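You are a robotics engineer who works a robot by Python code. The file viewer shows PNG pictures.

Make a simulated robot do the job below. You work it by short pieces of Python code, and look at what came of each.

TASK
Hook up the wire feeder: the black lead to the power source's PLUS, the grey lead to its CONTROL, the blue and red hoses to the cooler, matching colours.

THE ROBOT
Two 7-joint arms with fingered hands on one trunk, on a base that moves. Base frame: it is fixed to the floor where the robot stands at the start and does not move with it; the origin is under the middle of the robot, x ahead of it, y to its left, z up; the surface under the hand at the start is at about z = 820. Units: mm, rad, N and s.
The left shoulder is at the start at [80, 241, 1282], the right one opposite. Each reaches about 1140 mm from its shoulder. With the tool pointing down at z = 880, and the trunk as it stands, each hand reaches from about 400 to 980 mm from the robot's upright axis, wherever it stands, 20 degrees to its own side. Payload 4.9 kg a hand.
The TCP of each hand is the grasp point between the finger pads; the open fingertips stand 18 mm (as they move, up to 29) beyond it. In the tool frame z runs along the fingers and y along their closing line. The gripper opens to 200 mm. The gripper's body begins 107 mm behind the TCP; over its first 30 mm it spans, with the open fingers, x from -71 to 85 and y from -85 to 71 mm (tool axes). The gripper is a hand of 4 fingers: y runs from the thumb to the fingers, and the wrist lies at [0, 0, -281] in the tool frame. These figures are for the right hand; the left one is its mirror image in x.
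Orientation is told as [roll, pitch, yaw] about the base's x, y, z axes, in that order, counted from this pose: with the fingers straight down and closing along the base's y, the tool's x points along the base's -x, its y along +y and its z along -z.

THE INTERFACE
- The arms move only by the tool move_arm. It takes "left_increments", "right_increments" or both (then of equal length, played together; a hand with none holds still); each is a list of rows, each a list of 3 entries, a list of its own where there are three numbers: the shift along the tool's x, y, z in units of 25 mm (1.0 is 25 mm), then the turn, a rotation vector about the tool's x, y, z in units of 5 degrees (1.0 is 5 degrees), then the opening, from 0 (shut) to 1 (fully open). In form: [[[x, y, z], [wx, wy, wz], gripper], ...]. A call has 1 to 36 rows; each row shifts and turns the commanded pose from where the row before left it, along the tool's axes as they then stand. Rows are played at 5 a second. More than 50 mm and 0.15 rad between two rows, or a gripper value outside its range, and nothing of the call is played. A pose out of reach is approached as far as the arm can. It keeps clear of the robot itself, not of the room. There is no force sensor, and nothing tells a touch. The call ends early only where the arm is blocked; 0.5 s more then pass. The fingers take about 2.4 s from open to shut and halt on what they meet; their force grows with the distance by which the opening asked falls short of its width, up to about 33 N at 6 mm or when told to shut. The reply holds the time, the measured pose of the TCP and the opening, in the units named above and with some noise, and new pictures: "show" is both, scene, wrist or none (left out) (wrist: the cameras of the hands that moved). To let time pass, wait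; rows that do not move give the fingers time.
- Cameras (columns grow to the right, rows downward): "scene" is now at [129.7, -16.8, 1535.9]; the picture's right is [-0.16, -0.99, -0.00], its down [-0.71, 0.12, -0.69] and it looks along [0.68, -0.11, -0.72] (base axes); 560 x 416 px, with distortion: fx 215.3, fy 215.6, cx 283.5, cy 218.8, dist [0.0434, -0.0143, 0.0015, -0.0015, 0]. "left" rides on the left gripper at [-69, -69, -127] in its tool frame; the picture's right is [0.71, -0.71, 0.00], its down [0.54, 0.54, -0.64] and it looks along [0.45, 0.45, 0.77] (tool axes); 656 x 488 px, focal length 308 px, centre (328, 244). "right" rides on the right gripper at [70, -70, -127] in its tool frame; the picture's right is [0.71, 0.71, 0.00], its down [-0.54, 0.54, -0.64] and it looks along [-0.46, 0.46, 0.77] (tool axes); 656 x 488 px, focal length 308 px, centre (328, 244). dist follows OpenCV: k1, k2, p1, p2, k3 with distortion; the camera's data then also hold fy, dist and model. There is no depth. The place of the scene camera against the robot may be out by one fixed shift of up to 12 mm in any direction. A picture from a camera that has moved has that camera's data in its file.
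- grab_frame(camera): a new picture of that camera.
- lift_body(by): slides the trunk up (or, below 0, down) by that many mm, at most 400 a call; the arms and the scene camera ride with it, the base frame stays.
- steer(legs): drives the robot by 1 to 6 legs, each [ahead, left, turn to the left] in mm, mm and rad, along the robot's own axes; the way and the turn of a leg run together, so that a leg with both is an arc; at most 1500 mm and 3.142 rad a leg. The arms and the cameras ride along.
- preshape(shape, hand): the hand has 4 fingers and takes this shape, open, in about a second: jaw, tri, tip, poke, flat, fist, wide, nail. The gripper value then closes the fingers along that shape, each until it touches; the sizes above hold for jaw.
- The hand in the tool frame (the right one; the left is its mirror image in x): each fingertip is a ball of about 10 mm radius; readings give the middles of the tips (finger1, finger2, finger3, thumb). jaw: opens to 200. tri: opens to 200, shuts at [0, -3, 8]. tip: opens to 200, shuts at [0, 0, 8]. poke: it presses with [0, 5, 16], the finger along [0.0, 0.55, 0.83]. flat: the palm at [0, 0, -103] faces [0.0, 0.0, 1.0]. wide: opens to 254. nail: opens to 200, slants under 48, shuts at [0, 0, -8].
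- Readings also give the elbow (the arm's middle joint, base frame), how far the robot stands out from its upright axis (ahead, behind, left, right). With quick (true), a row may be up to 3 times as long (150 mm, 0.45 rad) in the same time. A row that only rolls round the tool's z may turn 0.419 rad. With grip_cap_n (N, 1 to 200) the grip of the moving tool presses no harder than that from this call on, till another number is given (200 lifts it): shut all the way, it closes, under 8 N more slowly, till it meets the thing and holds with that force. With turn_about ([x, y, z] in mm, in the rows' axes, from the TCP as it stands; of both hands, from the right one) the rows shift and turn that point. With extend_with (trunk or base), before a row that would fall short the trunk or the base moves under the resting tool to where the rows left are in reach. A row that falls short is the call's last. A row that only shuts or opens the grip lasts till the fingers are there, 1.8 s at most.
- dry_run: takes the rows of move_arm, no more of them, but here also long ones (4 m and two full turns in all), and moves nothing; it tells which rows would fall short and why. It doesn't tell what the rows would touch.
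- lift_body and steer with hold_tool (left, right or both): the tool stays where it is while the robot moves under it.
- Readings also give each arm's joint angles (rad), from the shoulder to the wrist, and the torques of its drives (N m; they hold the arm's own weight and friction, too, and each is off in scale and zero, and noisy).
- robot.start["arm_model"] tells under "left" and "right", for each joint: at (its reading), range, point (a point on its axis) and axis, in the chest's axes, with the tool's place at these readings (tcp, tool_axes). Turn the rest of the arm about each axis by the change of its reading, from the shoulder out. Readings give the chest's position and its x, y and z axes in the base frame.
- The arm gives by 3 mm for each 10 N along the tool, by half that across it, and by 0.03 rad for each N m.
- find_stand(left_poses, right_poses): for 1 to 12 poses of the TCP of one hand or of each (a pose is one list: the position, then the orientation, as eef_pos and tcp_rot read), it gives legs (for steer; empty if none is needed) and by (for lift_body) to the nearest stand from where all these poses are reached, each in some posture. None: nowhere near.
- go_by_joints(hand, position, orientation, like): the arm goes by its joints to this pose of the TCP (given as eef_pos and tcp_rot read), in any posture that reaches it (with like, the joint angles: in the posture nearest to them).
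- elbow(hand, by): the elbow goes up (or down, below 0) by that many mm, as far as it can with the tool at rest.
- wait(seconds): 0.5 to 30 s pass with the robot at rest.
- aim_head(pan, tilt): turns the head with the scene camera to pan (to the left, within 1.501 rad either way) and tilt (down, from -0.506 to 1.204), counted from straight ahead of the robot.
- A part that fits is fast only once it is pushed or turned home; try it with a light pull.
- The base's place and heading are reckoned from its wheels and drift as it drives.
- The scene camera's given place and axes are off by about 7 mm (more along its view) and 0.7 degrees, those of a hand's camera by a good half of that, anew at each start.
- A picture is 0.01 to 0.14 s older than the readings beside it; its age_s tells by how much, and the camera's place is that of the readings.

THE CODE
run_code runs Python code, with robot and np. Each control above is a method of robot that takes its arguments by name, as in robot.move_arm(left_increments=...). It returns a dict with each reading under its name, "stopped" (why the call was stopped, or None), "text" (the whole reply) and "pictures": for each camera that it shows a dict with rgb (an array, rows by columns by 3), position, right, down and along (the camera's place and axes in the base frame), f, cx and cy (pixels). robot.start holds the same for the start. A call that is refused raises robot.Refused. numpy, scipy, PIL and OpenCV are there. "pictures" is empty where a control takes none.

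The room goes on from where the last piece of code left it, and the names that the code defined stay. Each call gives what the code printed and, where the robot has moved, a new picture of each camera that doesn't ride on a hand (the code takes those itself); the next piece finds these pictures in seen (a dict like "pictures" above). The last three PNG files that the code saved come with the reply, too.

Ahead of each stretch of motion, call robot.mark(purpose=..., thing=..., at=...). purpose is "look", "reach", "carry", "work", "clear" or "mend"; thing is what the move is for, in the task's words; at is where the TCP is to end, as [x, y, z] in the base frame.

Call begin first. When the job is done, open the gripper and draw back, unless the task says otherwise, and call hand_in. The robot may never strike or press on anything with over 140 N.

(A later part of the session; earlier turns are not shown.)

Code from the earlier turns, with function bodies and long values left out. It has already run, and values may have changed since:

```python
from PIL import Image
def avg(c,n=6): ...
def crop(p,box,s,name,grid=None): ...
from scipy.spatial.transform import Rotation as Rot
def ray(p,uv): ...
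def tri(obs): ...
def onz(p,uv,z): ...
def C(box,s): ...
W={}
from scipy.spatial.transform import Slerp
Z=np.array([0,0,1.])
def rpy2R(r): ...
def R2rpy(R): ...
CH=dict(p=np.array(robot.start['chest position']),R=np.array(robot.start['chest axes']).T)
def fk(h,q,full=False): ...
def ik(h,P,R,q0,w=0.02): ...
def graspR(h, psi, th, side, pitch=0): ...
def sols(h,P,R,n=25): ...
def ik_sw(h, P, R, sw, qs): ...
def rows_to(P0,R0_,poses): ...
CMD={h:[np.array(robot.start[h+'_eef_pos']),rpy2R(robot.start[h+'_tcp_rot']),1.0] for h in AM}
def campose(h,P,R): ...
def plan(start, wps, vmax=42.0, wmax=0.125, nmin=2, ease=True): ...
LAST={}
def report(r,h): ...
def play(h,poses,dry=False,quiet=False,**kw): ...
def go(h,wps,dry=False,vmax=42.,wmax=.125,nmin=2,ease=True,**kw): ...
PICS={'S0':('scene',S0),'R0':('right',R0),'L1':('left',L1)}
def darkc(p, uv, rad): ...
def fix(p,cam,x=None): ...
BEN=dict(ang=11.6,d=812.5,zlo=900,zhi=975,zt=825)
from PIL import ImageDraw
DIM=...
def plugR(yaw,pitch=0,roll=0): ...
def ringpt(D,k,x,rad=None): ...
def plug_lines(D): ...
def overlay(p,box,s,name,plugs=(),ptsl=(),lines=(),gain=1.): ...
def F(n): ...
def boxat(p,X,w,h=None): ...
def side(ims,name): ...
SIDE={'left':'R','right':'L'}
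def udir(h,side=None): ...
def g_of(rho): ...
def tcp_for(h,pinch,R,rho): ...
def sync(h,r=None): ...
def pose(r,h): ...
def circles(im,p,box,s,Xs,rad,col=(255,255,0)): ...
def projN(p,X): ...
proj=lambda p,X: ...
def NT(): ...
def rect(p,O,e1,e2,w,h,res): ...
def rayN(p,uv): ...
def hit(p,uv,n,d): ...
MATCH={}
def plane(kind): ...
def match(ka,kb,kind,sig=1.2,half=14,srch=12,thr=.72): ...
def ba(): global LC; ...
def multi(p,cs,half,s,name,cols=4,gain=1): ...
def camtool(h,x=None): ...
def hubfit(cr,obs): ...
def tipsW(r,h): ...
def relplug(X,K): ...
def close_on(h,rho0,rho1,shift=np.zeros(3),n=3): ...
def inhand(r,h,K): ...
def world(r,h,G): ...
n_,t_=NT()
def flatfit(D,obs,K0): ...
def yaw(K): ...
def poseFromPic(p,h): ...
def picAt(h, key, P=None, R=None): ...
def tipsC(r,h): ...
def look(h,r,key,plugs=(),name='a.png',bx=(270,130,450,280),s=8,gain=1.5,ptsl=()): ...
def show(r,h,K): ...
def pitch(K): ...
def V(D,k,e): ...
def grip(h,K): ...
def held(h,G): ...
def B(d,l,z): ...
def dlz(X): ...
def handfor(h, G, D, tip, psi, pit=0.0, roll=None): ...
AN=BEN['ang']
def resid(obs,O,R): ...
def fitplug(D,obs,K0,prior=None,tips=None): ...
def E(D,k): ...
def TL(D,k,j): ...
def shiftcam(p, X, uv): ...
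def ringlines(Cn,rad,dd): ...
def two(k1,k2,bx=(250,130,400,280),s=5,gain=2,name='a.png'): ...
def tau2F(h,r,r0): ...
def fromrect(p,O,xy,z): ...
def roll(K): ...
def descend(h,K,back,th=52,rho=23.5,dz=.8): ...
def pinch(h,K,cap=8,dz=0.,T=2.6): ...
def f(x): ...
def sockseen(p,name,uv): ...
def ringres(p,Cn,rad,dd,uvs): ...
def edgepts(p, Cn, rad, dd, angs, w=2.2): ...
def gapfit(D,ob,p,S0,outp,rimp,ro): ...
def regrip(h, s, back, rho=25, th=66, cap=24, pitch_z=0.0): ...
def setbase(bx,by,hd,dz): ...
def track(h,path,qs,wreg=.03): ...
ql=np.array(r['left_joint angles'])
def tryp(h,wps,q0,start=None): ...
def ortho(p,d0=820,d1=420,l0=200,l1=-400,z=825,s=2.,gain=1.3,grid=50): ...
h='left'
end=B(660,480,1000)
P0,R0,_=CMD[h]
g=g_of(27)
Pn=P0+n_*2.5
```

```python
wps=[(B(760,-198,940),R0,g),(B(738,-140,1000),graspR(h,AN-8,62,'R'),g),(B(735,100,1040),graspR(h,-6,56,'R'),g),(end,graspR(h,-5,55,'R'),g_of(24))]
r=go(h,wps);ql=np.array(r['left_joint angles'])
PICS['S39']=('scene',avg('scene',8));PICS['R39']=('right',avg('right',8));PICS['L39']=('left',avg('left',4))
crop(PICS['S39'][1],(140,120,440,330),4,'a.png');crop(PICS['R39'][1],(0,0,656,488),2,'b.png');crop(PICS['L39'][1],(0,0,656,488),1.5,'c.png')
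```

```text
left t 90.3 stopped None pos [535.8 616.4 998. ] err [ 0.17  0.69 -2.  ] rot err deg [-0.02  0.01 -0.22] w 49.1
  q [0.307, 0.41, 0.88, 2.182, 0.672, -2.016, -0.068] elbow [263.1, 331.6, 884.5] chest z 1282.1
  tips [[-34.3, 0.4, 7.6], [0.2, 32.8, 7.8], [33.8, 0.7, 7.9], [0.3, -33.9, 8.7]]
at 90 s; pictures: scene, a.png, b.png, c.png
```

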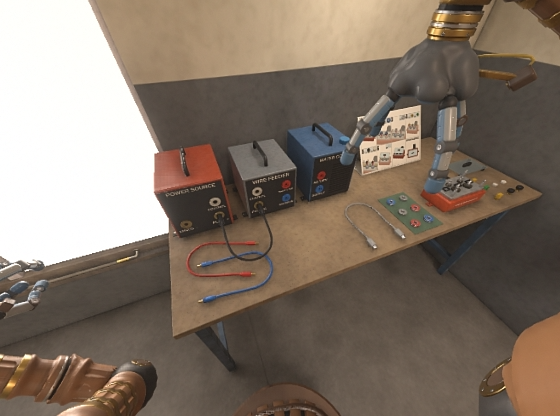

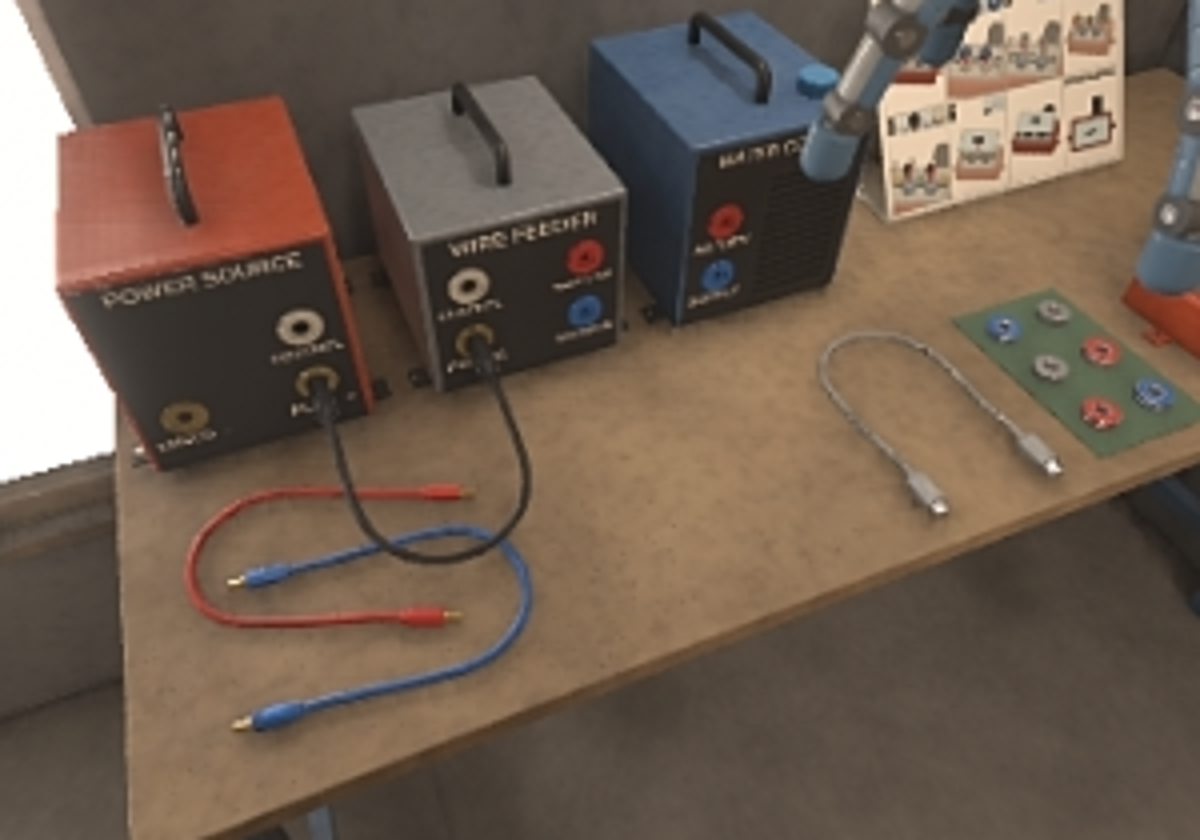

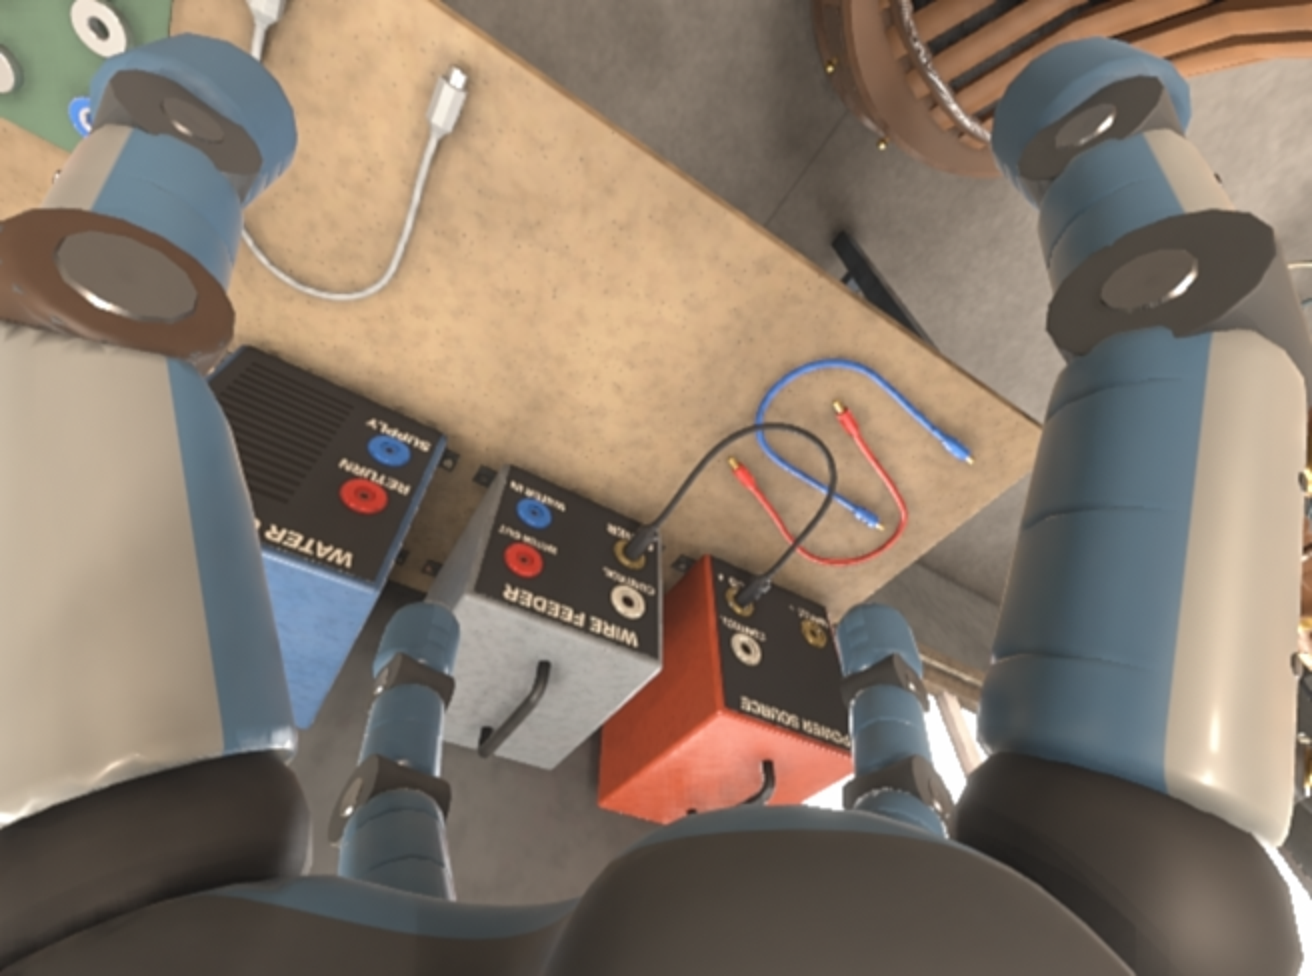

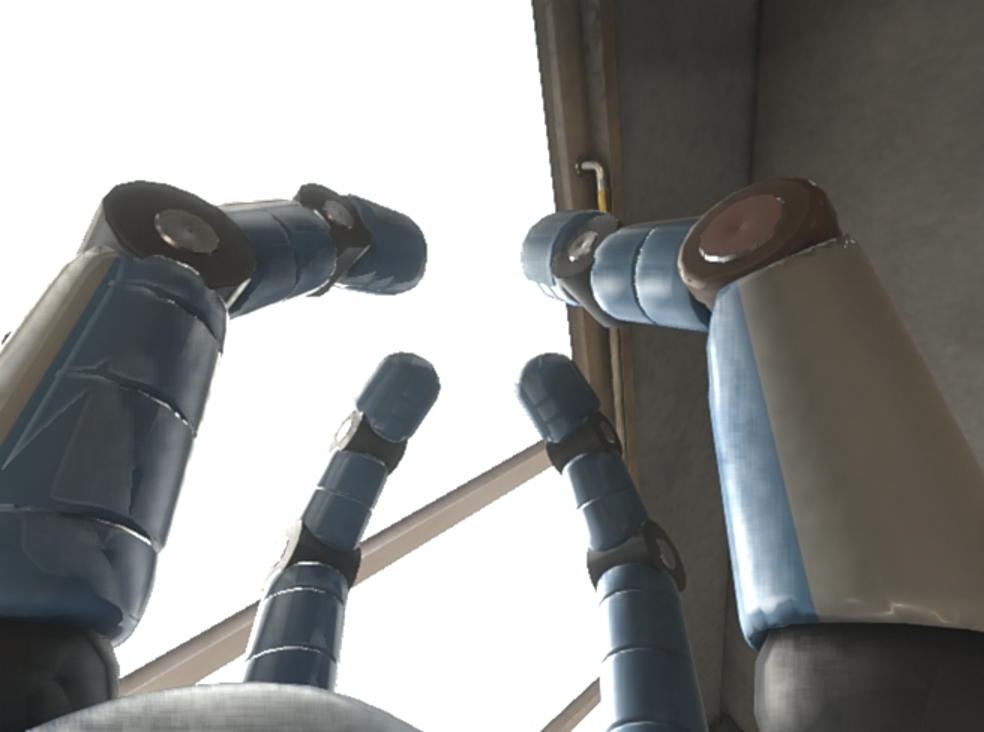

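```python
pS,pR=F('S39'),F('R39')
cS=C((140,120,440,330),4);cR=C((0,0,656,488),2)
SL=[(327,425),(336,460),(347,495),(362,525),(385,547),(415,558),(445,560),(478,552),(505,532),(522,505),(527,475),(522,440),(508,405),(495,380)]
RL=np.array([cR(*x) for x in [(770,572),(795,545),(815,520),(829,495),(833,470),(826,448),(808,433),(785,426),(760,428),(735,439),(710,458),(688,483),(668,510),(657,525)]])
tt=np.linspace(0,len(RL)-1,300);RLd=np.c_[np.interp(tt,range(len(RL)),RL[:,0]),np.interp(tt,range(len(RL)),RL[:,1])]
BLK=[]
for i,x in enumerate(SL):
    c=[tri([(pS,cS(*x)),(pR,u)]) for u in RLd];j=min([j for j in range(300) if abs(tt[j]-i)<2],key=lambda j:c[j][1][0]);BLK.append(dlz(c[j][0]));print(BLK[-1].round(),round(c[j][1][0],1),round(tt[j],1))
qr=np.array(LAST['r']['right_joint angles'])
def keypath(h,keys,n=3):
    out=[]
    for (Pa,pa,ta),(Pb,pb,tb) in zip(keys[:-1],keys[1:]):
        for s in np.linspace(0,1,n+1)[:-1]: out.append((Pa+(Pb-Pa)*s,graspR(h,pa+(pb-pa)*s,ta+(tb-ta)*s,SIDE[h])))
    out.append((keys[-1][0],graspR(h,keys[-1][1],keys[-1][2],SIDE[h])));return out
CWk=[(B(560,-712,915),193,52),(B(505,-712,856),193,52),(B(480,-700,940),170,52),(B(450,-620,1000),125,52),(B(480,-500,1020),75,52),(B(600,-330,1010),35,52),(B(700,-120,1000),13,52),(B(750,-28,995),13,52),(B(790,-28,995),13,52),(B(785,-28,975),13,66)]
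CCk=[(B(560,-712,915),193,52),(B(505,-712,856),193,52),(B(560,-715,890),223,52),(B(630,-700,920),253,52),(B(680,-650,940),283,52),(B(700,-500,960),313,52),(B(715,-300,985),343,52),(B(745,-28,995),373,52),(B(790,-28,995),373,52),(B(785,-28,975),373,66)]
import time
t0=time.time()
for bx,by,hd,dz in [(100,-250,0,100),(120,-200,0,200),(130,-300,0,200),(130,-300,.2,200)]:
    setbase(bx,by,hd,dz)
    for nm,K_ in (('CW',CWk),('CCW',CCk)):
        path=keypath('right',K_,2);res=[]
        for sw in (-60,-120,60,120,170):
          for s6 in (-1,1):
            ss=[s for s in sols('right',*path[0],n=0)]
        S_=sols('right',*path[0],n=14)
        for mg,q,e in S_[:8]:
            o=track('right',path,q);res.append((round(min(x[1] for x in o),2),round(max(x[2] for x in o),1),o[0][0].round(2),o[-1][0].round(2)))
        res.sort(key=lambda x:x[1]-x[0]*5)
        print((bx,by,hd,dz),nm);[print('   ',x) for x in res[:3]]
    if time.time()-t0>100:break
setbase(0,0,0,0)
```

```text
[751. -27. 894.] 1.9 0.0
[712. -26. 887.] 0.4 0.8
[672. -27. 880.] 0.0 1.7
[637. -32. 874.] 0.1 2.6
[608. -47. 870.] 0.0 3.5
[585. -69. 871.] 0.1 4.4
[571. -93. 873.] 0.1 5.2
[ 594. -128.  835.] 0.0 7.2
[ 580. -153.  873.] 0.0 7.3
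[ 598. -176.  880.] 0.1 8.4
[ 626. -191.  886.] 0.2 9.4
[ 663. -199.  893.] 0.2 10.5
[ 708. -200.  899.] 0.0 11.6
[ 744. -199.  901.] 0.1 12.7
(100, -250, 0, 100) CW
    (np.float64(0.03), np.float64(0.2), array([-0.33,  1.5 ,  2.31,  0.98, -2.55, -1.66, -2.95]), array([-1.68,  1.32,  1.93,  1.3 ,  0.34,  0.07, -0.94]))
    (np.float64(0.03), np.float64(0.2), array([-0.33,  1.5 ,  2.31,  0.98, -2.55, -1.66, -2.95]), array([-1.68,  1.32,  1.93,  1.3 ,  0.34,  0.07, -0.94]))
    (np.float64(0.0), np.float64(18.3), array([-0.36,  1.46,  2.22,  0.99,  0.67,  1.68,  0.15]), array([-1.66,  1.37,  1.99,  1.3 ,  2.73, -0.07,  2.89]))
(100, -250, 0, 100) CCW
    (np.float64(0.19), np.float64(0.1), array([-0.41,  1.38,  2.04,  0.99,  0.84,  1.75,  0.08]), array([-1.68,  1.32,  1.93,  1.3 ,  0.36,  0.07, -0.96]))
    (np.float64(0.19), np.float64(0.1), array([-0.42,  1.37,  2.01,  0.99,  0.87,  1.77,  0.06]), array([-1.68,  1.32,  1.93,  1.3 ,  0.38,  0.07, -0.98]))
    (np.float64(0.19), np.float64(0.1), array([-0.35,  1.48,  2.27,  0.99,  0.63,  1.67,  0.17]), array([-1.67,  1.33,  1.94,  1.3 ,  0.21,  0.07, -0.82]))
(120, -200, 0, 200) CW
    (np.float64(0.06), np.float64(0.2), array([-0.22,  1.31,  2.29,  0.8 , -2.5 , -1.61, -2.93]), array([-1.74,  1.11,  1.91,  1.3 ,  0.51,  0.04, -0.88]))
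    (np.float64(0.0), np.float64(39.3), array([-0.27,  1.23,  2.08,  0.8 ,  0.86,  1.68,  0.14]), array([-1.72,  1.14,  1.94,  1.3 ,  2.86, -0.04,  3.  ]))
    (np.float64(0.0), np.float64(39.3), array([-0.23,  1.3 ,  2.26,  0.8 ,  0.67,  1.62,  0.2 ]), array([-1.72,  1.14,  1.94,  1.3 ,  2.86, -0.04,  3.  ]))
(120, -200, 0, 200) CCW
    (np.float64(0.13), np.float64(0.1), array([-0.26,  1.25,  2.12,  0.8 ,  0.82,  1.66,  0.15]), array([-1.74,  1.11,  1.9 ,  1.3 ,  0.54,  0.04, -0.91]))
    (np.float64(0.13), np.float64(0.1), array([-0.3 ,  1.17,  1.92,  0.8 ,  1.02,  1.74,  0.09]), array([-1.74,  1.1 ,  1.89,  1.3 ,  0.77,  0.05, -1.13]))
    (np.float64(0.14), np.float64(0.2), array([ 0.43,  1.31, -2.3 ,  0.8 , -1.12,  1.78,  0.87]), array([-0.54,  1.43, -2.38,  1.3 , -2.72,  1.31,  0.  ]))
(130, -300, 0, 200) CW
    (np.float64(0.23), np.float64(0.2), array([ 0.35,  1.3 , -2.22,  0.89,  2.03, -1.78, -2.1 ]), array([ 1.58, -0.79, -2.08,  0.93, -1.71, -0.59,  1.97]))
    (np.float64(0.1), np.float64(0.2), array([ 0.33,  1.33, -2.29,  0.89, -1.03,  1.74,  1.03]), array([-0.6 ,  1.01, -1.58,  0.92, -0.11, -1.27,  2.6 ]))
    (np.float64(0.1), np.float64(0.2), array([ 0.33,  1.33, -2.29,  0.89, -1.03,  1.74,  1.03]), array([-0.6 ,  1.01, -1.58,  0.92, -0.11, -1.27,  2.6 ]))
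(130, -300, 0, 200) CCW
    (np.float64(0.24), np.float64(0.1), array([ 0.34,  1.31, -2.26,  0.89, -1.06,  1.76,  1.03]), array([-0.74,  1.34, -2.31,  0.92, -2.62,  1.19, -0.14]))
    (np.float64(0.23), np.float64(0.1), array([-0.4 ,  1.32,  2.26,  0.89,  0.77,  1.64,  0.26]), array([-1.6 ,  1.16,  1.89,  0.92,  0.01,  0.31, -0.48]))
    (np.float64(0.22), np.float64(0.1), array([-0.45,  1.25,  2.11,  0.89,  0.93,  1.7 ,  0.21]), array([-1.6 ,  1.15,  1.88,  0.92,  0.03,  0.31, -0.49]))
(130, -300, 0.2, 200) CW
    (np.float64(0.14), np.float64(0.3), array([ 0.69,  1.33, -2.22,  1.12,  1.99, -1.72, -1.99]), array([ 1.58, -0.76, -1.9 ,  1.12, -1.67, -0.57,  1.88]))
    (np.float64(0.03), np.float64(0.2), array([ 0.68,  1.34, -2.25,  1.12, -1.12,  1.7 ,  1.14]), array([-0.33,  0.89, -1.48,  1.12, -0.27, -1.39,  2.51]))
    (np.float64(0.0), np.float64(69.8), array([-0.41,  1.12,  1.88,  1.12,  1.21,  1.76, -0.  ]), array([-1.52,  1.23,  2.05,  1.12,  2.75, -0.27,  2.99]))
(130, -300, 0.2, 200) CCW
    (np.float64(0.3), np.float64(0.0), array([-0.29,  1.33,  2.24,  1.12,  0.83,  1.54,  0.13]), array([-1.57,  1.1 ,  1.83,  1.12,  0.4 ,  0.27, -0.72]))
    (np.float64(0.29), np.float64(0.0), array([-0.28,  1.35,  2.27,  1.12,  0.79,  1.52,  0.15]), array([-1.57,  1.1 ,  1.83,  1.12,  0.4 ,  0.27, -0.72]))
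    (np.float64(0.27), np.float64(0.0), array([-0.4 ,  1.14,  1.9 ,  1.12,  1.18,  1.74,  0.  ]), array([-1.59,  1.04,  1.73,  1.12,  0.72,  0.3 , -0.94]))
at 90 s; pictures: none, as the robot has not moved
```

```python
def interp(a,b,n):
    sl=Slerp([0,1],Rot.from_matrix(np.array([a[1],b[1]])));return [(a[0]+(b[0]-a[0])*s,sl(s).as_matrix()) for s in np.linspace(0,1,n+1)[1:]]
for bd,bl,hd,dz in [(90,-290,.226,100),(90,-290,.226,200),(90,-290,.226,300),(90,-340,.226,200)]:
    bx,by,_=B(bd,bl,0);setbase(bx,by,hd,dz);st=fk('right',qr)
    for nm,K_ in (('CW',CWk),('CCW',CCk)):
        path=keypath('right',K_,3);ap=interp(st,path[0],8)
        o=track('right',ap+path,qr)
        print((bd,bl,hd,dz),nm,'approach mg',round(min(x[1] for x in o[2:8]),2),'err',round(max(x[2] for x in o[:8]),1),'carry mg',round(min(x[1] for x in o[8:]),2),'err',round(max(x[2] for x in o[8:]),1))
        print('    ',o[11][0].round(2),o[11][3].round(),o[-1][0].round(2),o[-1][3].round())
setbase(0,0,0,0)
```

```text
(90, -290, 0.226, 100) CW approach mg 0.3 err 0.1 carry mg 0.0 err 35.6
     [ 0.96  1.42 -2.24  1.51  1.93 -1.68 -1.86] [ 632. -750. 1291.] [ 1.47 -0.64 -2.03  1.51  1.9   0.8  -1.64] [ 231. -200. 1035.]
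(90, -290, 0.226, 100) CCW approach mg 0.3 err 0.1 carry mg 0.0 err 22.3
     [ 0.96  1.42 -2.24  1.51  1.93 -1.68 -1.86] [ 632. -750. 1291.] [-0.51  1.71 -2.52  1.51  0.74 -1.37 -3.  ] [ 600. -160. 1410.]
(90, -290, 0.226, 200) CW approach mg 0.31 err 0.0 carry mg 0.09 err 0.4
     [ 0.92  1.22 -2.24  1.28  1.79 -1.67 -1.94] [ 622. -719. 1305.] [ 1.51 -0.59 -2.01  1.31 -1.39 -0.7   1.77] [ 246. -218. 1119.]
(90, -290, 0.226, 200) CCW approach mg 0.31 err 0.0 carry mg 0.0 err 16.8
     [ 0.92  1.22 -2.24  1.28  1.79 -1.67 -1.94] [ 622. -719. 1305.] [-0.53  1.49 -2.51  1.31  0.63 -1.35 -3.  ] [ 591. -158. 1414.]
(90, -290, 0.226, 300) CW approach mg 0.32 err 0.1 carry mg 0.0 err 2.3
     [ 0.81  1.03 -2.22  0.94  1.71 -1.63 -2.1 ] [ 613. -657. 1331.] [-0.32  0.69 -1.38  1.03 -0.5  -1.29  2.57] [ 512. -295. 1242.]
(90, -290, 0.226, 300) CCW approach mg 0.32 err 0.1 carry mg 0.0 err 16.9
     [ 0.81  1.03 -2.22  0.94  1.71 -1.63 -2.1 ] [ 613. -657. 1331.] [-0.6   1.28 -2.52  1.03  0.57 -1.26 -3.  ] [ 553. -157. 1420.]
(90, -340, 0.226, 200) CW approach mg 0.33 err 0.0 carry mg 0.08 err 0.4
     [ 0.88  1.21 -2.22  1.33  1.81 -1.66 -1.85] [ 642. -750. 1300.] [-0.37  0.76 -1.28  1.15 -0.43 -1.41  2.41] [ 536. -316. 1167.]
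(90, -340, 0.226, 200) CCW approach mg 0.33 err 0.0 carry mg 0.0 err 30.9
     [ 0.88  1.21 -2.22  1.33  1.81 -1.66 -1.85] [ 642. -750. 1300.] [-0.65  1.49 -2.57  1.17  0.73 -1.28 -3.  ] [ 563. -174. 1409.]
at 90 s; pictures: none, as the robot has not moved
```

```python
robot.mark(purpose='reach',thing='grey lead',at=B(505,-712,856).round().tolist())
r=robot.lift_body(by=200);print(r['stopped'],r['time_s'])
hd=np.radians(AN);dv=B(88,-320,0)[:2];c,s=np.cos(-hd/2),np.sin(-hd/2);ab=np.array([[c,-s],[s,c]])@dv/np.sinc(hd/2/np.pi)
r=robot.steer(legs=[[float(ab[0]),float(ab[1]),float(hd)]]);LAST['r']=r;print(dv,r['text'])
PICS['S40']=('scene',avg('scene',8));PICS['R40']=('right',avg('right',8));PICS['L40']=('left',avg('left',4))
crop(PICS['S40'][1],(0,0,560,416),2.4,'a.png');crop(PICS['R40'][1],(0,0,656,488),2,'b.png')
```

```text
None 93.2
[ 157.48 -292.14] time_s: 96.1
left_eef_pos: [541.5, 424.9, 1198.2]
left_tcp_rot: [0.789, -0.618, -0.917]
left_grip_width: 49.1
left_shape: jaw
left_fingertips: [[-34.3, 0.4, 7.6], [0.2, 32.8, 7.8], [33.8, 0.7, 7.9], [0.3, -33.9, 8.7]]
left_joint angles: [0.314, 0.412, 0.871, 2.183, 0.674, -2.019, -0.063]
left_joint torques: [1.3, 20.94, -3.66, 10.16, 1.21, 0.98, 0.17]
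left_elbow: [336.4, 85.6, 1081.4]
right_eef_pos: [712.2, -488.3, 1502.6]
right_tcp_rot: [0.002, 0.001, 0.226]
right_grip_width: 199.5
right_shape: jaw
right_fingertips: [[108.4, 0.2, 7.5], [-1.3, 109.2, 9.0], [-109.1, -0.3, 8.4], [0.1, -110.6, 8.0]]
right_joint angles: [1.133, 1.763, -0.934, 2.049, 2.077, -2.014, -0.475]
right_joint torques: [-0.16, 25.02, 12.2, -4.82, 0.14, 0.14, 0.1]
right_elbow: [583.7, -837.0, 1588.6]
trunk travel left (down, up): [-498.0, 342.0]
robot x, y, heading: [156.1, -297.8, 0.23]
stands out: [619.0, 300.0, 697.0, 704.0]
chest position: [160.6, -295.9, 1479.7]
chest axes: [[0.9744, 0.2247, -0.0036], [-0.2247, 0.9744, 0.0007], [0.0037, 0.0001, 1.0]]
head pan, tilt: [-0.164, 0.801]
at 96 s; pictures: scene, a.png, b.png
```

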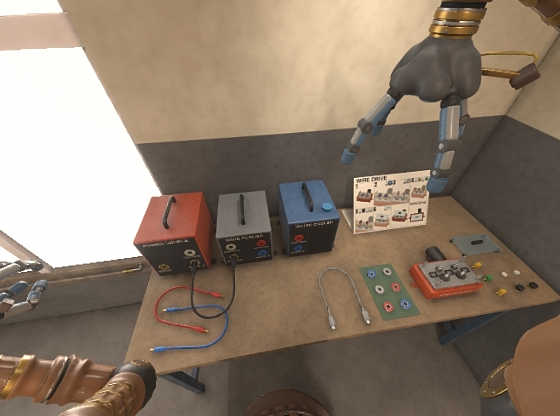

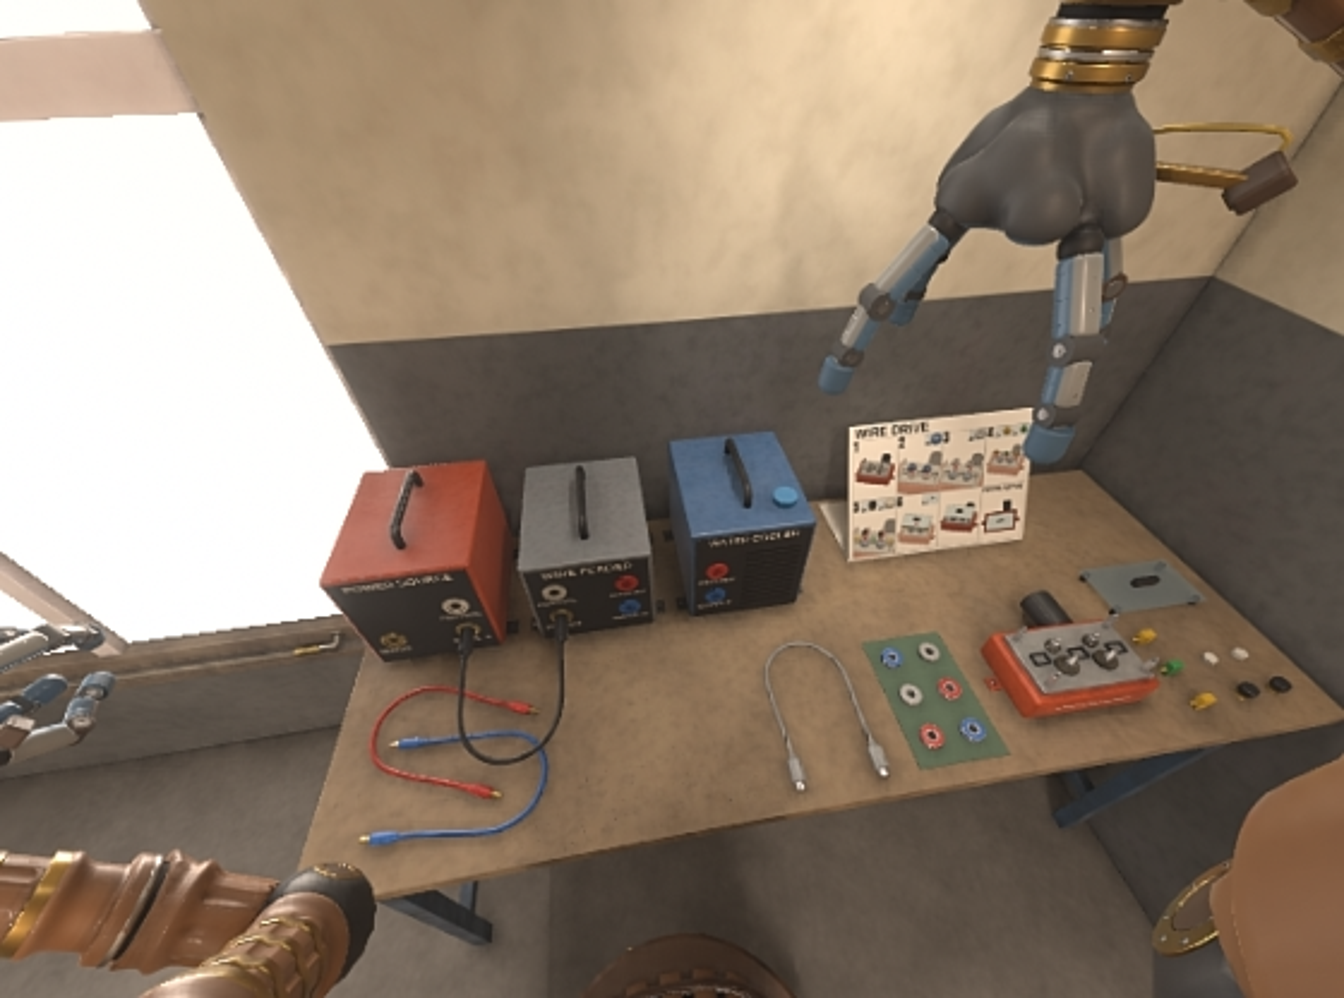

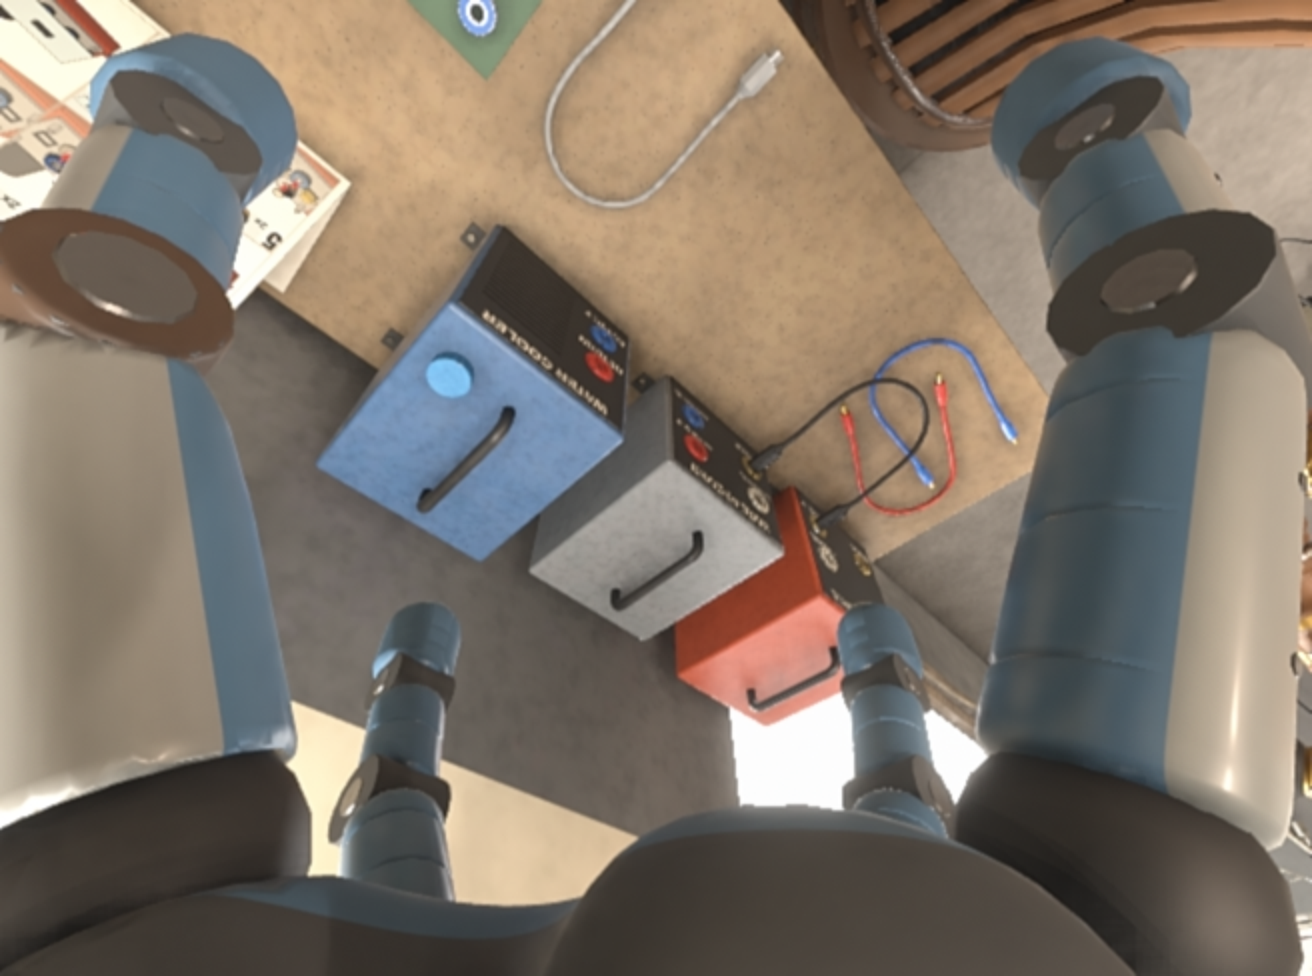

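```python
def drift(ka,kb):
    match(ka,kb,'table');M=MATCH[ka,kb,'table'];A=dlz(hit(F(ka),M[:,:2],Z,BEN['zt']))[:,:2];B_=dlz(hit(F(kb),M[:,2:],Z,BEN['zt']))[:,:2]
    c=np.array([650,-350.]);a=A-c;J=np.zeros((2*len(a),4));J[0::2,0]=1;J[1::2,1]=1;J[0::2,2]=-a[:,1];J[1::2,2]=a[:,0];J[0::2,3]=a[:,0];J[1::2,3]=a[:,1]
    x=np.linalg.lstsq(J,(B_-A).ravel(),rcond=None)[0];print('   shift d,l',x[:2].round(2),'rot deg',np.degrees(x[2]).round(2),'scale',x[3].round(4),'rms',np.std(J@x-(B_-A).ravel()).round(2))
for ka,kb in [('R39','R40'),('S39','S40'),('R39','S40'),('S39','R40'),('R39','S39'),('R40','S40')]:
    try: drift(ka,kb)
    except Exception as e: print(ka,kb,e)
side([overlay(F('R40'),(280,150,450,300),4,None,ptsl=[W[k] for k in list(W)[:9]],gain=1.3),overlay(F('S40'),(150,220,320,290),4,None,ptsl=[W[k] for k in list(W)[:9]],gain=1.3)],'a.png')
```

```text
R39 R40 table 190 [-3.59  0.52]
   shift d,l [-0.68  3.69] rot deg 0.14 scale 0.0004 rms 0.26
S39 S40 table 11 [-2.55  4.36]
   shift d,l [-4.16  3.01] rot deg 0.25 scale -0.0003 rms 0.45
R39 S40 table 179 [-1.16  3.61]
   shift d,l [-3.79  1.31] rot deg 0.19 scale 0.0008 rms 0.48
S39 R40 table 191 [-5.06  1.04]
   shift d,l [-0.84  5.2 ] rot deg 0.19 scale 0.0013 rms 0.5
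R39 S39 table 161 [ 1.53 -0.15]
   shift d,l [ 0.17 -1.58] rot deg -0.03 scale -0.0001 rms 0.5
R40 S40 table 210 [2.34 3.03]
   shift d,l [-3.16 -2.36] rot deg 0.03 scale -0.0003 rms 0.45
at 96 s; pictures: a.png
```

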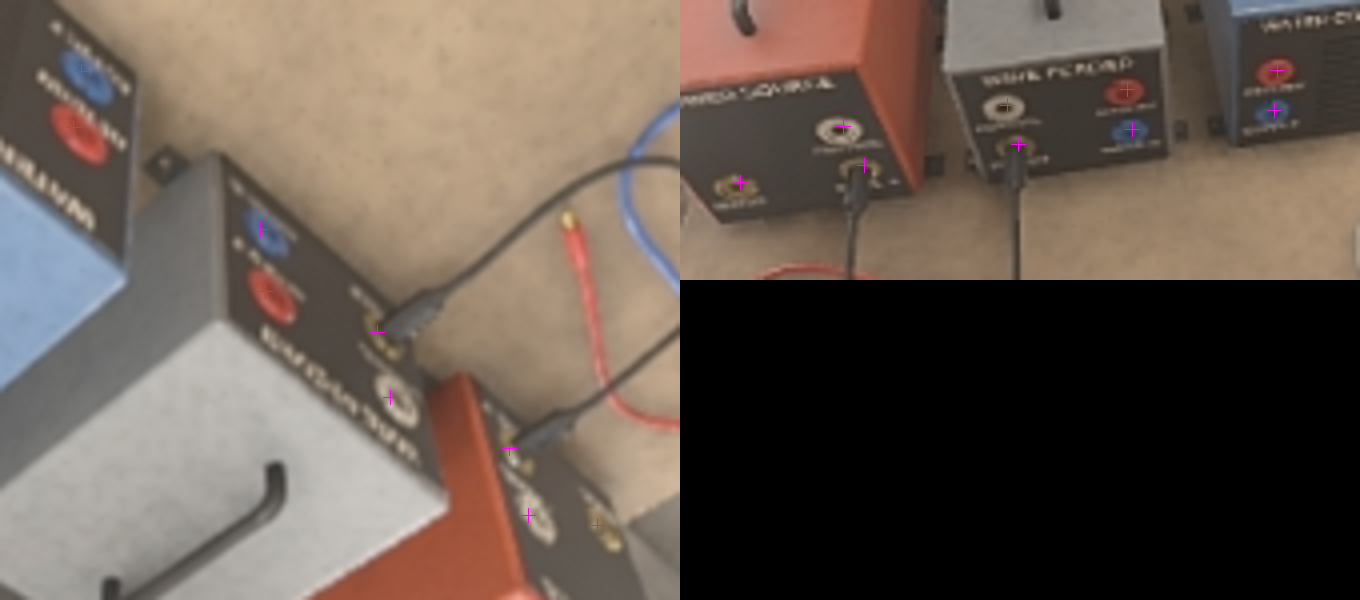

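```python
O_=np.zeros(3)
def B(d,l,z): return O_+n_*d+t_*l+Z*z
def dlz(X): X=np.array(X,float)-O_;return np.stack([X@n_,X@t_,X[...,2]],-1)
def remap(sd,sl,rot,keep=(),c=(650,-350)):
    global n_,t_,AN,O_
    Rz=Rot.from_euler('z',rot,degrees=True).as_matrix();c0=B(c[0],c[1],0);sh=n_*sd+t_*sl;T=lambda X:c0+Rz@(np.array(X,float)-c0)+sh
    for k in W: W[k]=T(W[k])
    for k,(cam,p) in PICS.items():
        if k in keep: continue
        p['position']=T(p['position'])
        for a in ('right','down','along'): p[a]=Rz@p[a]
    O_=T(O_);n_=Rz@n_;t_=Rz@t_;AN+=rot
remap(-2.2,3.4,.19,keep=('S40','R40','L40'))
r=LAST['r'];print(AN,O_,dlz(W['p_ctl']))
for hh in ('left','right'): sync(hh)
setbase(156.1,-297.0,.2265,199);print(CH,[ (fk(hh,np.array(r[hh+'_joint angles']))[0]-CMD[hh][0]).round(1) for hh in ('left','right')])
ims=[ortho(F(k),d0=560,d1=440,l0=-530,l1=-760,z=832,s=4,grid=20) for k in ('S40','R39','S0')]
im=Image.new('RGB',(ims[0].width,ims[0].height*3))
for i,x in enumerate(ims): im.paste(x,(0,i*x.height))
im.save('a.png')
side([overlay(F('R39'),(200,25,250,80),14,None,gain=.7),overlay(F('R40'),(355,10,405,60),14,None,gain=.7)],'b.png')
```

```text
13.141360284152185 [-3.55  0.46  0.  ] [815.12 -28.54 971.44]
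{'p': array([ 162.21, -297.23, 1480.8 ]), 'R': array([[ 0.97, -0.22,  0.  ],
       [ 0.22,  0.97,  0.  ],
       [-0.  ,  0.  ,  1.  ]])} [array([-3.4, -1.3,  2.9]), array([-4.8, -2.7,  3.1])]
at 96 s; pictures: a.png, b.png
```

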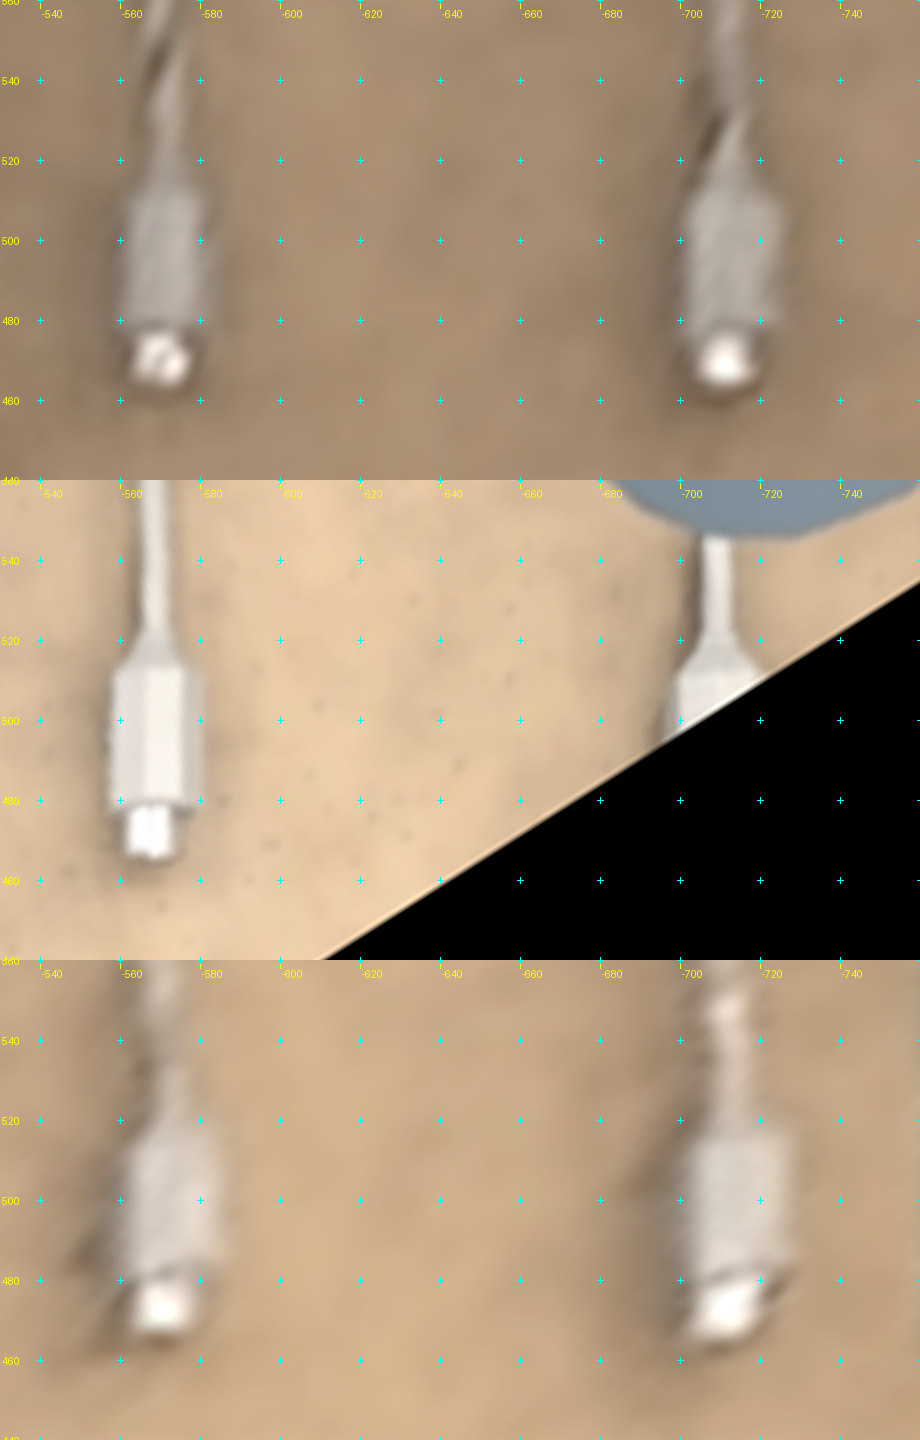

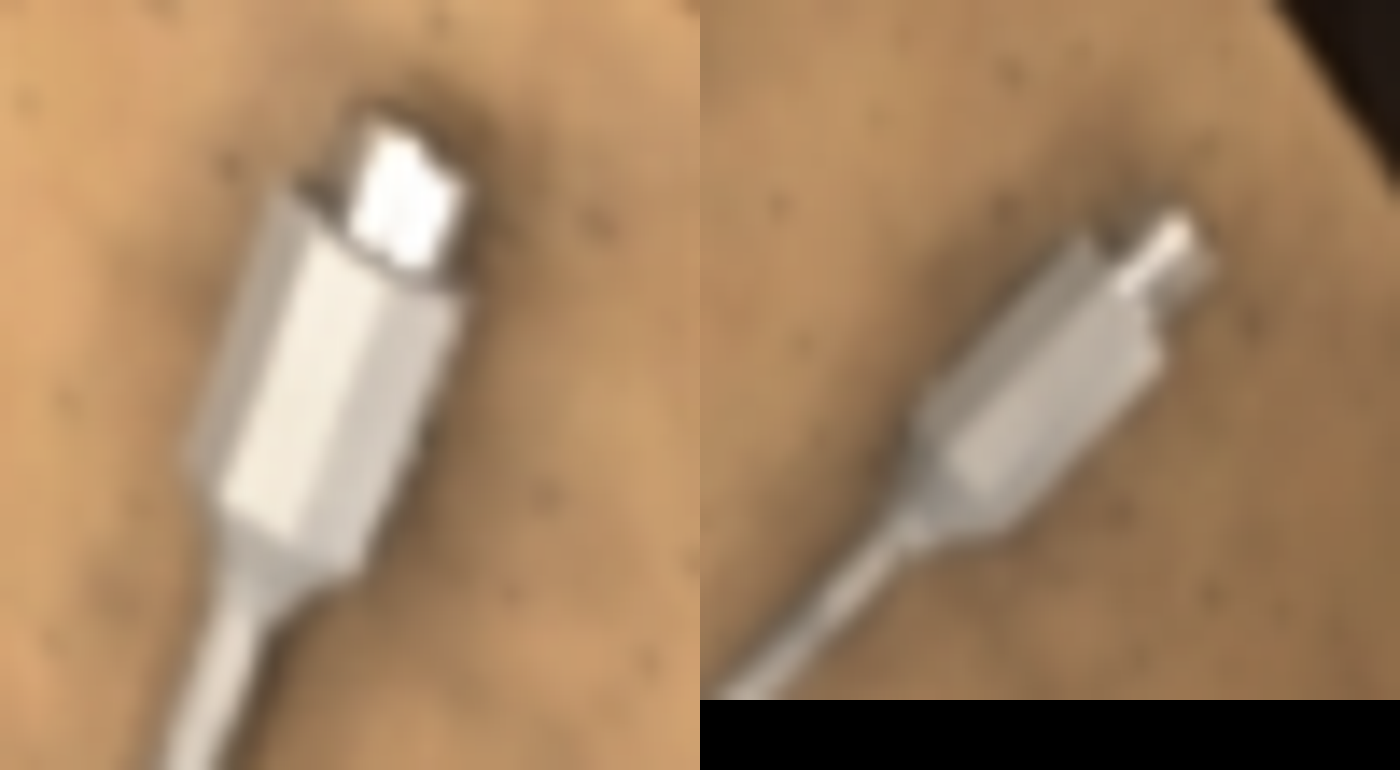

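```python
ims=[]
for k in [k for k in PICS if k[0]=='L']:
    p=F(k)
    for nm in ('p_ctl','f_ctl'):
        v=W[nm]-p['position'];u=proj(p,W[nm])
        if v@p['along']>0 and 25<u[0]<630 and 25<u[1]<465 and np.linalg.norm(v)<330:
            I=rect(p,W[nm]+t_*30+Z*30,-t_,-Z,240,240,.25);im=Image.fromarray(I);ImageDraw.Draw(im).text((3,3),k+' '+nm+' %d'%np.linalg.norm(v),fill=(255,255,0));ims.append(im)
print(len(ims));im=Image.new('RGB',(240*6,240*((len(ims)+5)//6)))
for i,x in enumerate(ims): im.paste(x,(i%6*240,i//6*240))
im.save('a.png')
```

```text
36
at 96 s; pictures: a.png
```

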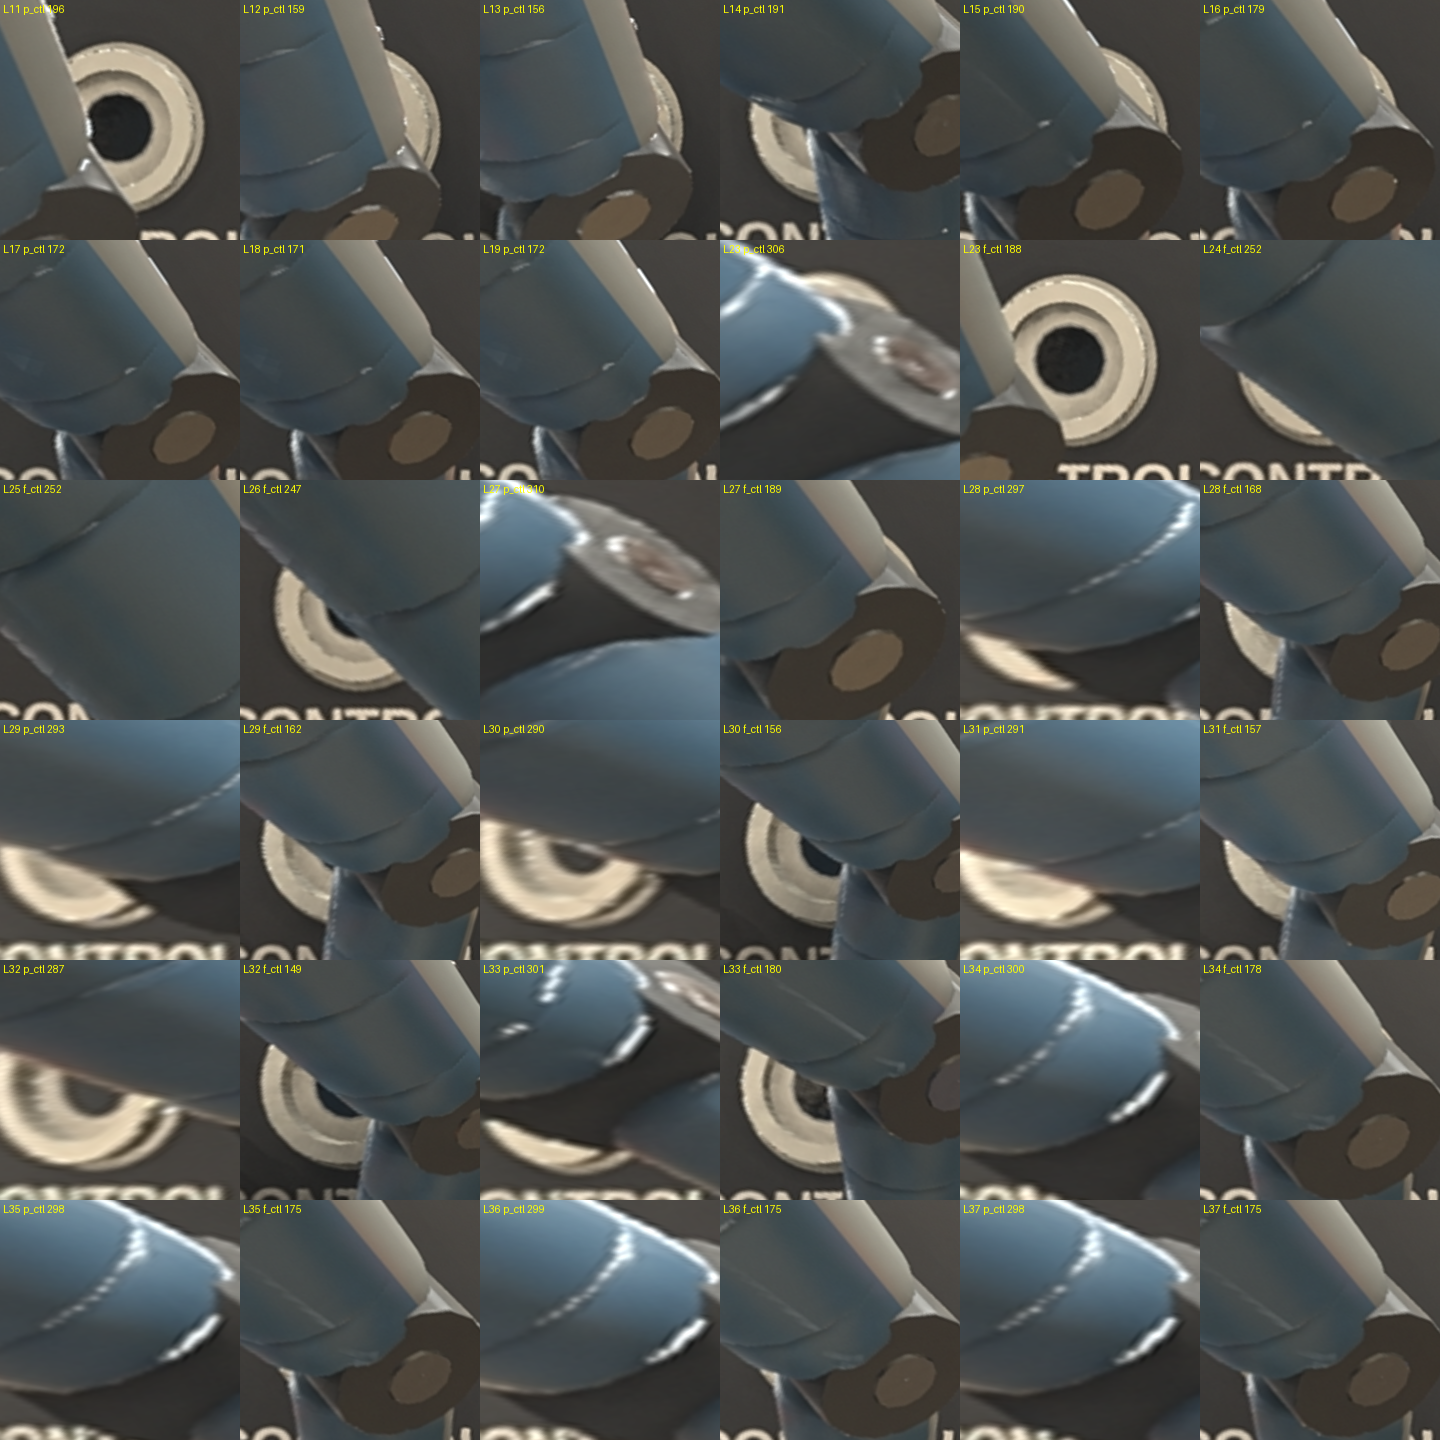

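```python
h='right'
DG={'R':11.,'L':35.,'r':7.7,'lp':13.,'lc':9.,'x0':35.,'x1':43.5,'x2':46.,'r0':11.,'r1':4.5};DIM['g']=DG
K=(B(477.5,-709.3,BEN['zt']+11),plugR(AN+180));th=55;rho=23.5
Rg=graspR(h,yaw(K),th,'L');a=K[1][:,0];Pg=tcp_for(h,K[0]-a*27+Z*.8,Rg,rho);Pl=Pg-a*48+Z*58;g=g_of(rho)
print(dlz(Pg),dlz(Pl),dlz(CMD[h][0]))
def HW(d,l,z,psi,th_=None,g_=None): return (B(d,l,z),graspR(h,AN+psi,th if th_ is None else th_,SIDE[h]),CMD[h][2] if g_ is None else g_)
carry=[HW(492,-708,930,178),HW(470,-670,1040,140),HW(470,-580,1110,90),HW(560,-430,1120,45),HW(690,-280,1080,12),HW(735,-130,1010,0),HW(750,-28,995,0),HW(790,-28,995,0),HW(790,-28,972,0,66)]
ps=[(p,R_,g) for p,R_ in interp(CMD[h][:2],(Pl,Rg),4)]+[(Pg,Rg,g)]+carry
r=play(h,ps,dry=True)
qr=np.array(LAST['r']['right_joint angles'])
pp=[CMD[h][:2]];[pp.extend(interp(pp[-1],x[:2],2)) for x in ps];o=track(h,pp[1:],qr)
for x in o[1::2]: print(x[0].round(2),round(x[1],2),round(x[2],1),dlz(x[3]).round())
```

```text
[ 497.57 -709.3   856.61] [ 545.57 -709.3   914.61] [ 585.88 -638.69 1502.6 ]
14 ['right hand would fall short: row 9, 10 (row 9: joint 4 at its end (1 is at the shoulder); short by 43.0 mm and 0.209 rad; another posture of the arm reaches the last pose; with extend_with the robot looks for a place from which the rows are in reach)']
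[ 1.25  1.83 -1.39  2.08  2.12 -1.69 -0.88] 0.31 0.0 [ 341. -963. 1604.]
[ 1.17  1.69 -1.72  1.97  2.03 -1.66 -1.17] 0.34 0.0 [ 379. -961. 1528.]
[ 1.02  1.53 -2.01  1.71  1.98 -1.67 -1.51] 0.34 0.0 [ 434. -928. 1447.]
[ 0.78  1.33 -2.25  1.26  1.99 -1.71 -1.92] 0.29 0.1 [ 494. -846. 1348.]
[ 0.86  1.21 -2.25  1.28  1.85 -1.68 -1.89] 0.32 0.0 [ 460. -856. 1299.]
[ 0.92  1.34 -2.24  1.47  1.95 -1.69 -1.8 ] 0.32 0.0 [ 454. -890. 1355.]
[ 1.27  1.47 -2.13  1.77  2.25 -1.48 -1.37] 0.43 0.0 [ 331. -981. 1416.]
[ 1.58  1.68 -2.23  2.27  2.47 -0.68 -0.96] 0.29 0.1 [  195. -1015.  1504.]
[ 1.02  1.72 -2.45  2.57  2.7   0.72 -0.55] 0.0 16.9 [ 423. -936. 1514.]
[ 0.84  0.45 -1.8   2.24  2.86  1.48 -1.5 ] 0.0 0.5 [ 322. -680. 1074.]
[-0.15  0.4  -1.    1.69  2.61  1.49 -1.25] 0.26 0.1 [ 354. -505. 1077.]
[-0.59  0.52 -0.63  1.36  2.55  1.41 -1.17] 0.31 0.0 [ 363. -409. 1109.]
[-0.65  0.55 -0.47  1.27  2.53  1.32 -1.22] 0.34 0.0 [ 367. -393. 1118.]
[-0.65  0.51 -0.55  1.17  2.3   1.2  -1.01] 0.57 0.0 [ 353. -401. 1107.]
at 96 s; pictures: scene
```

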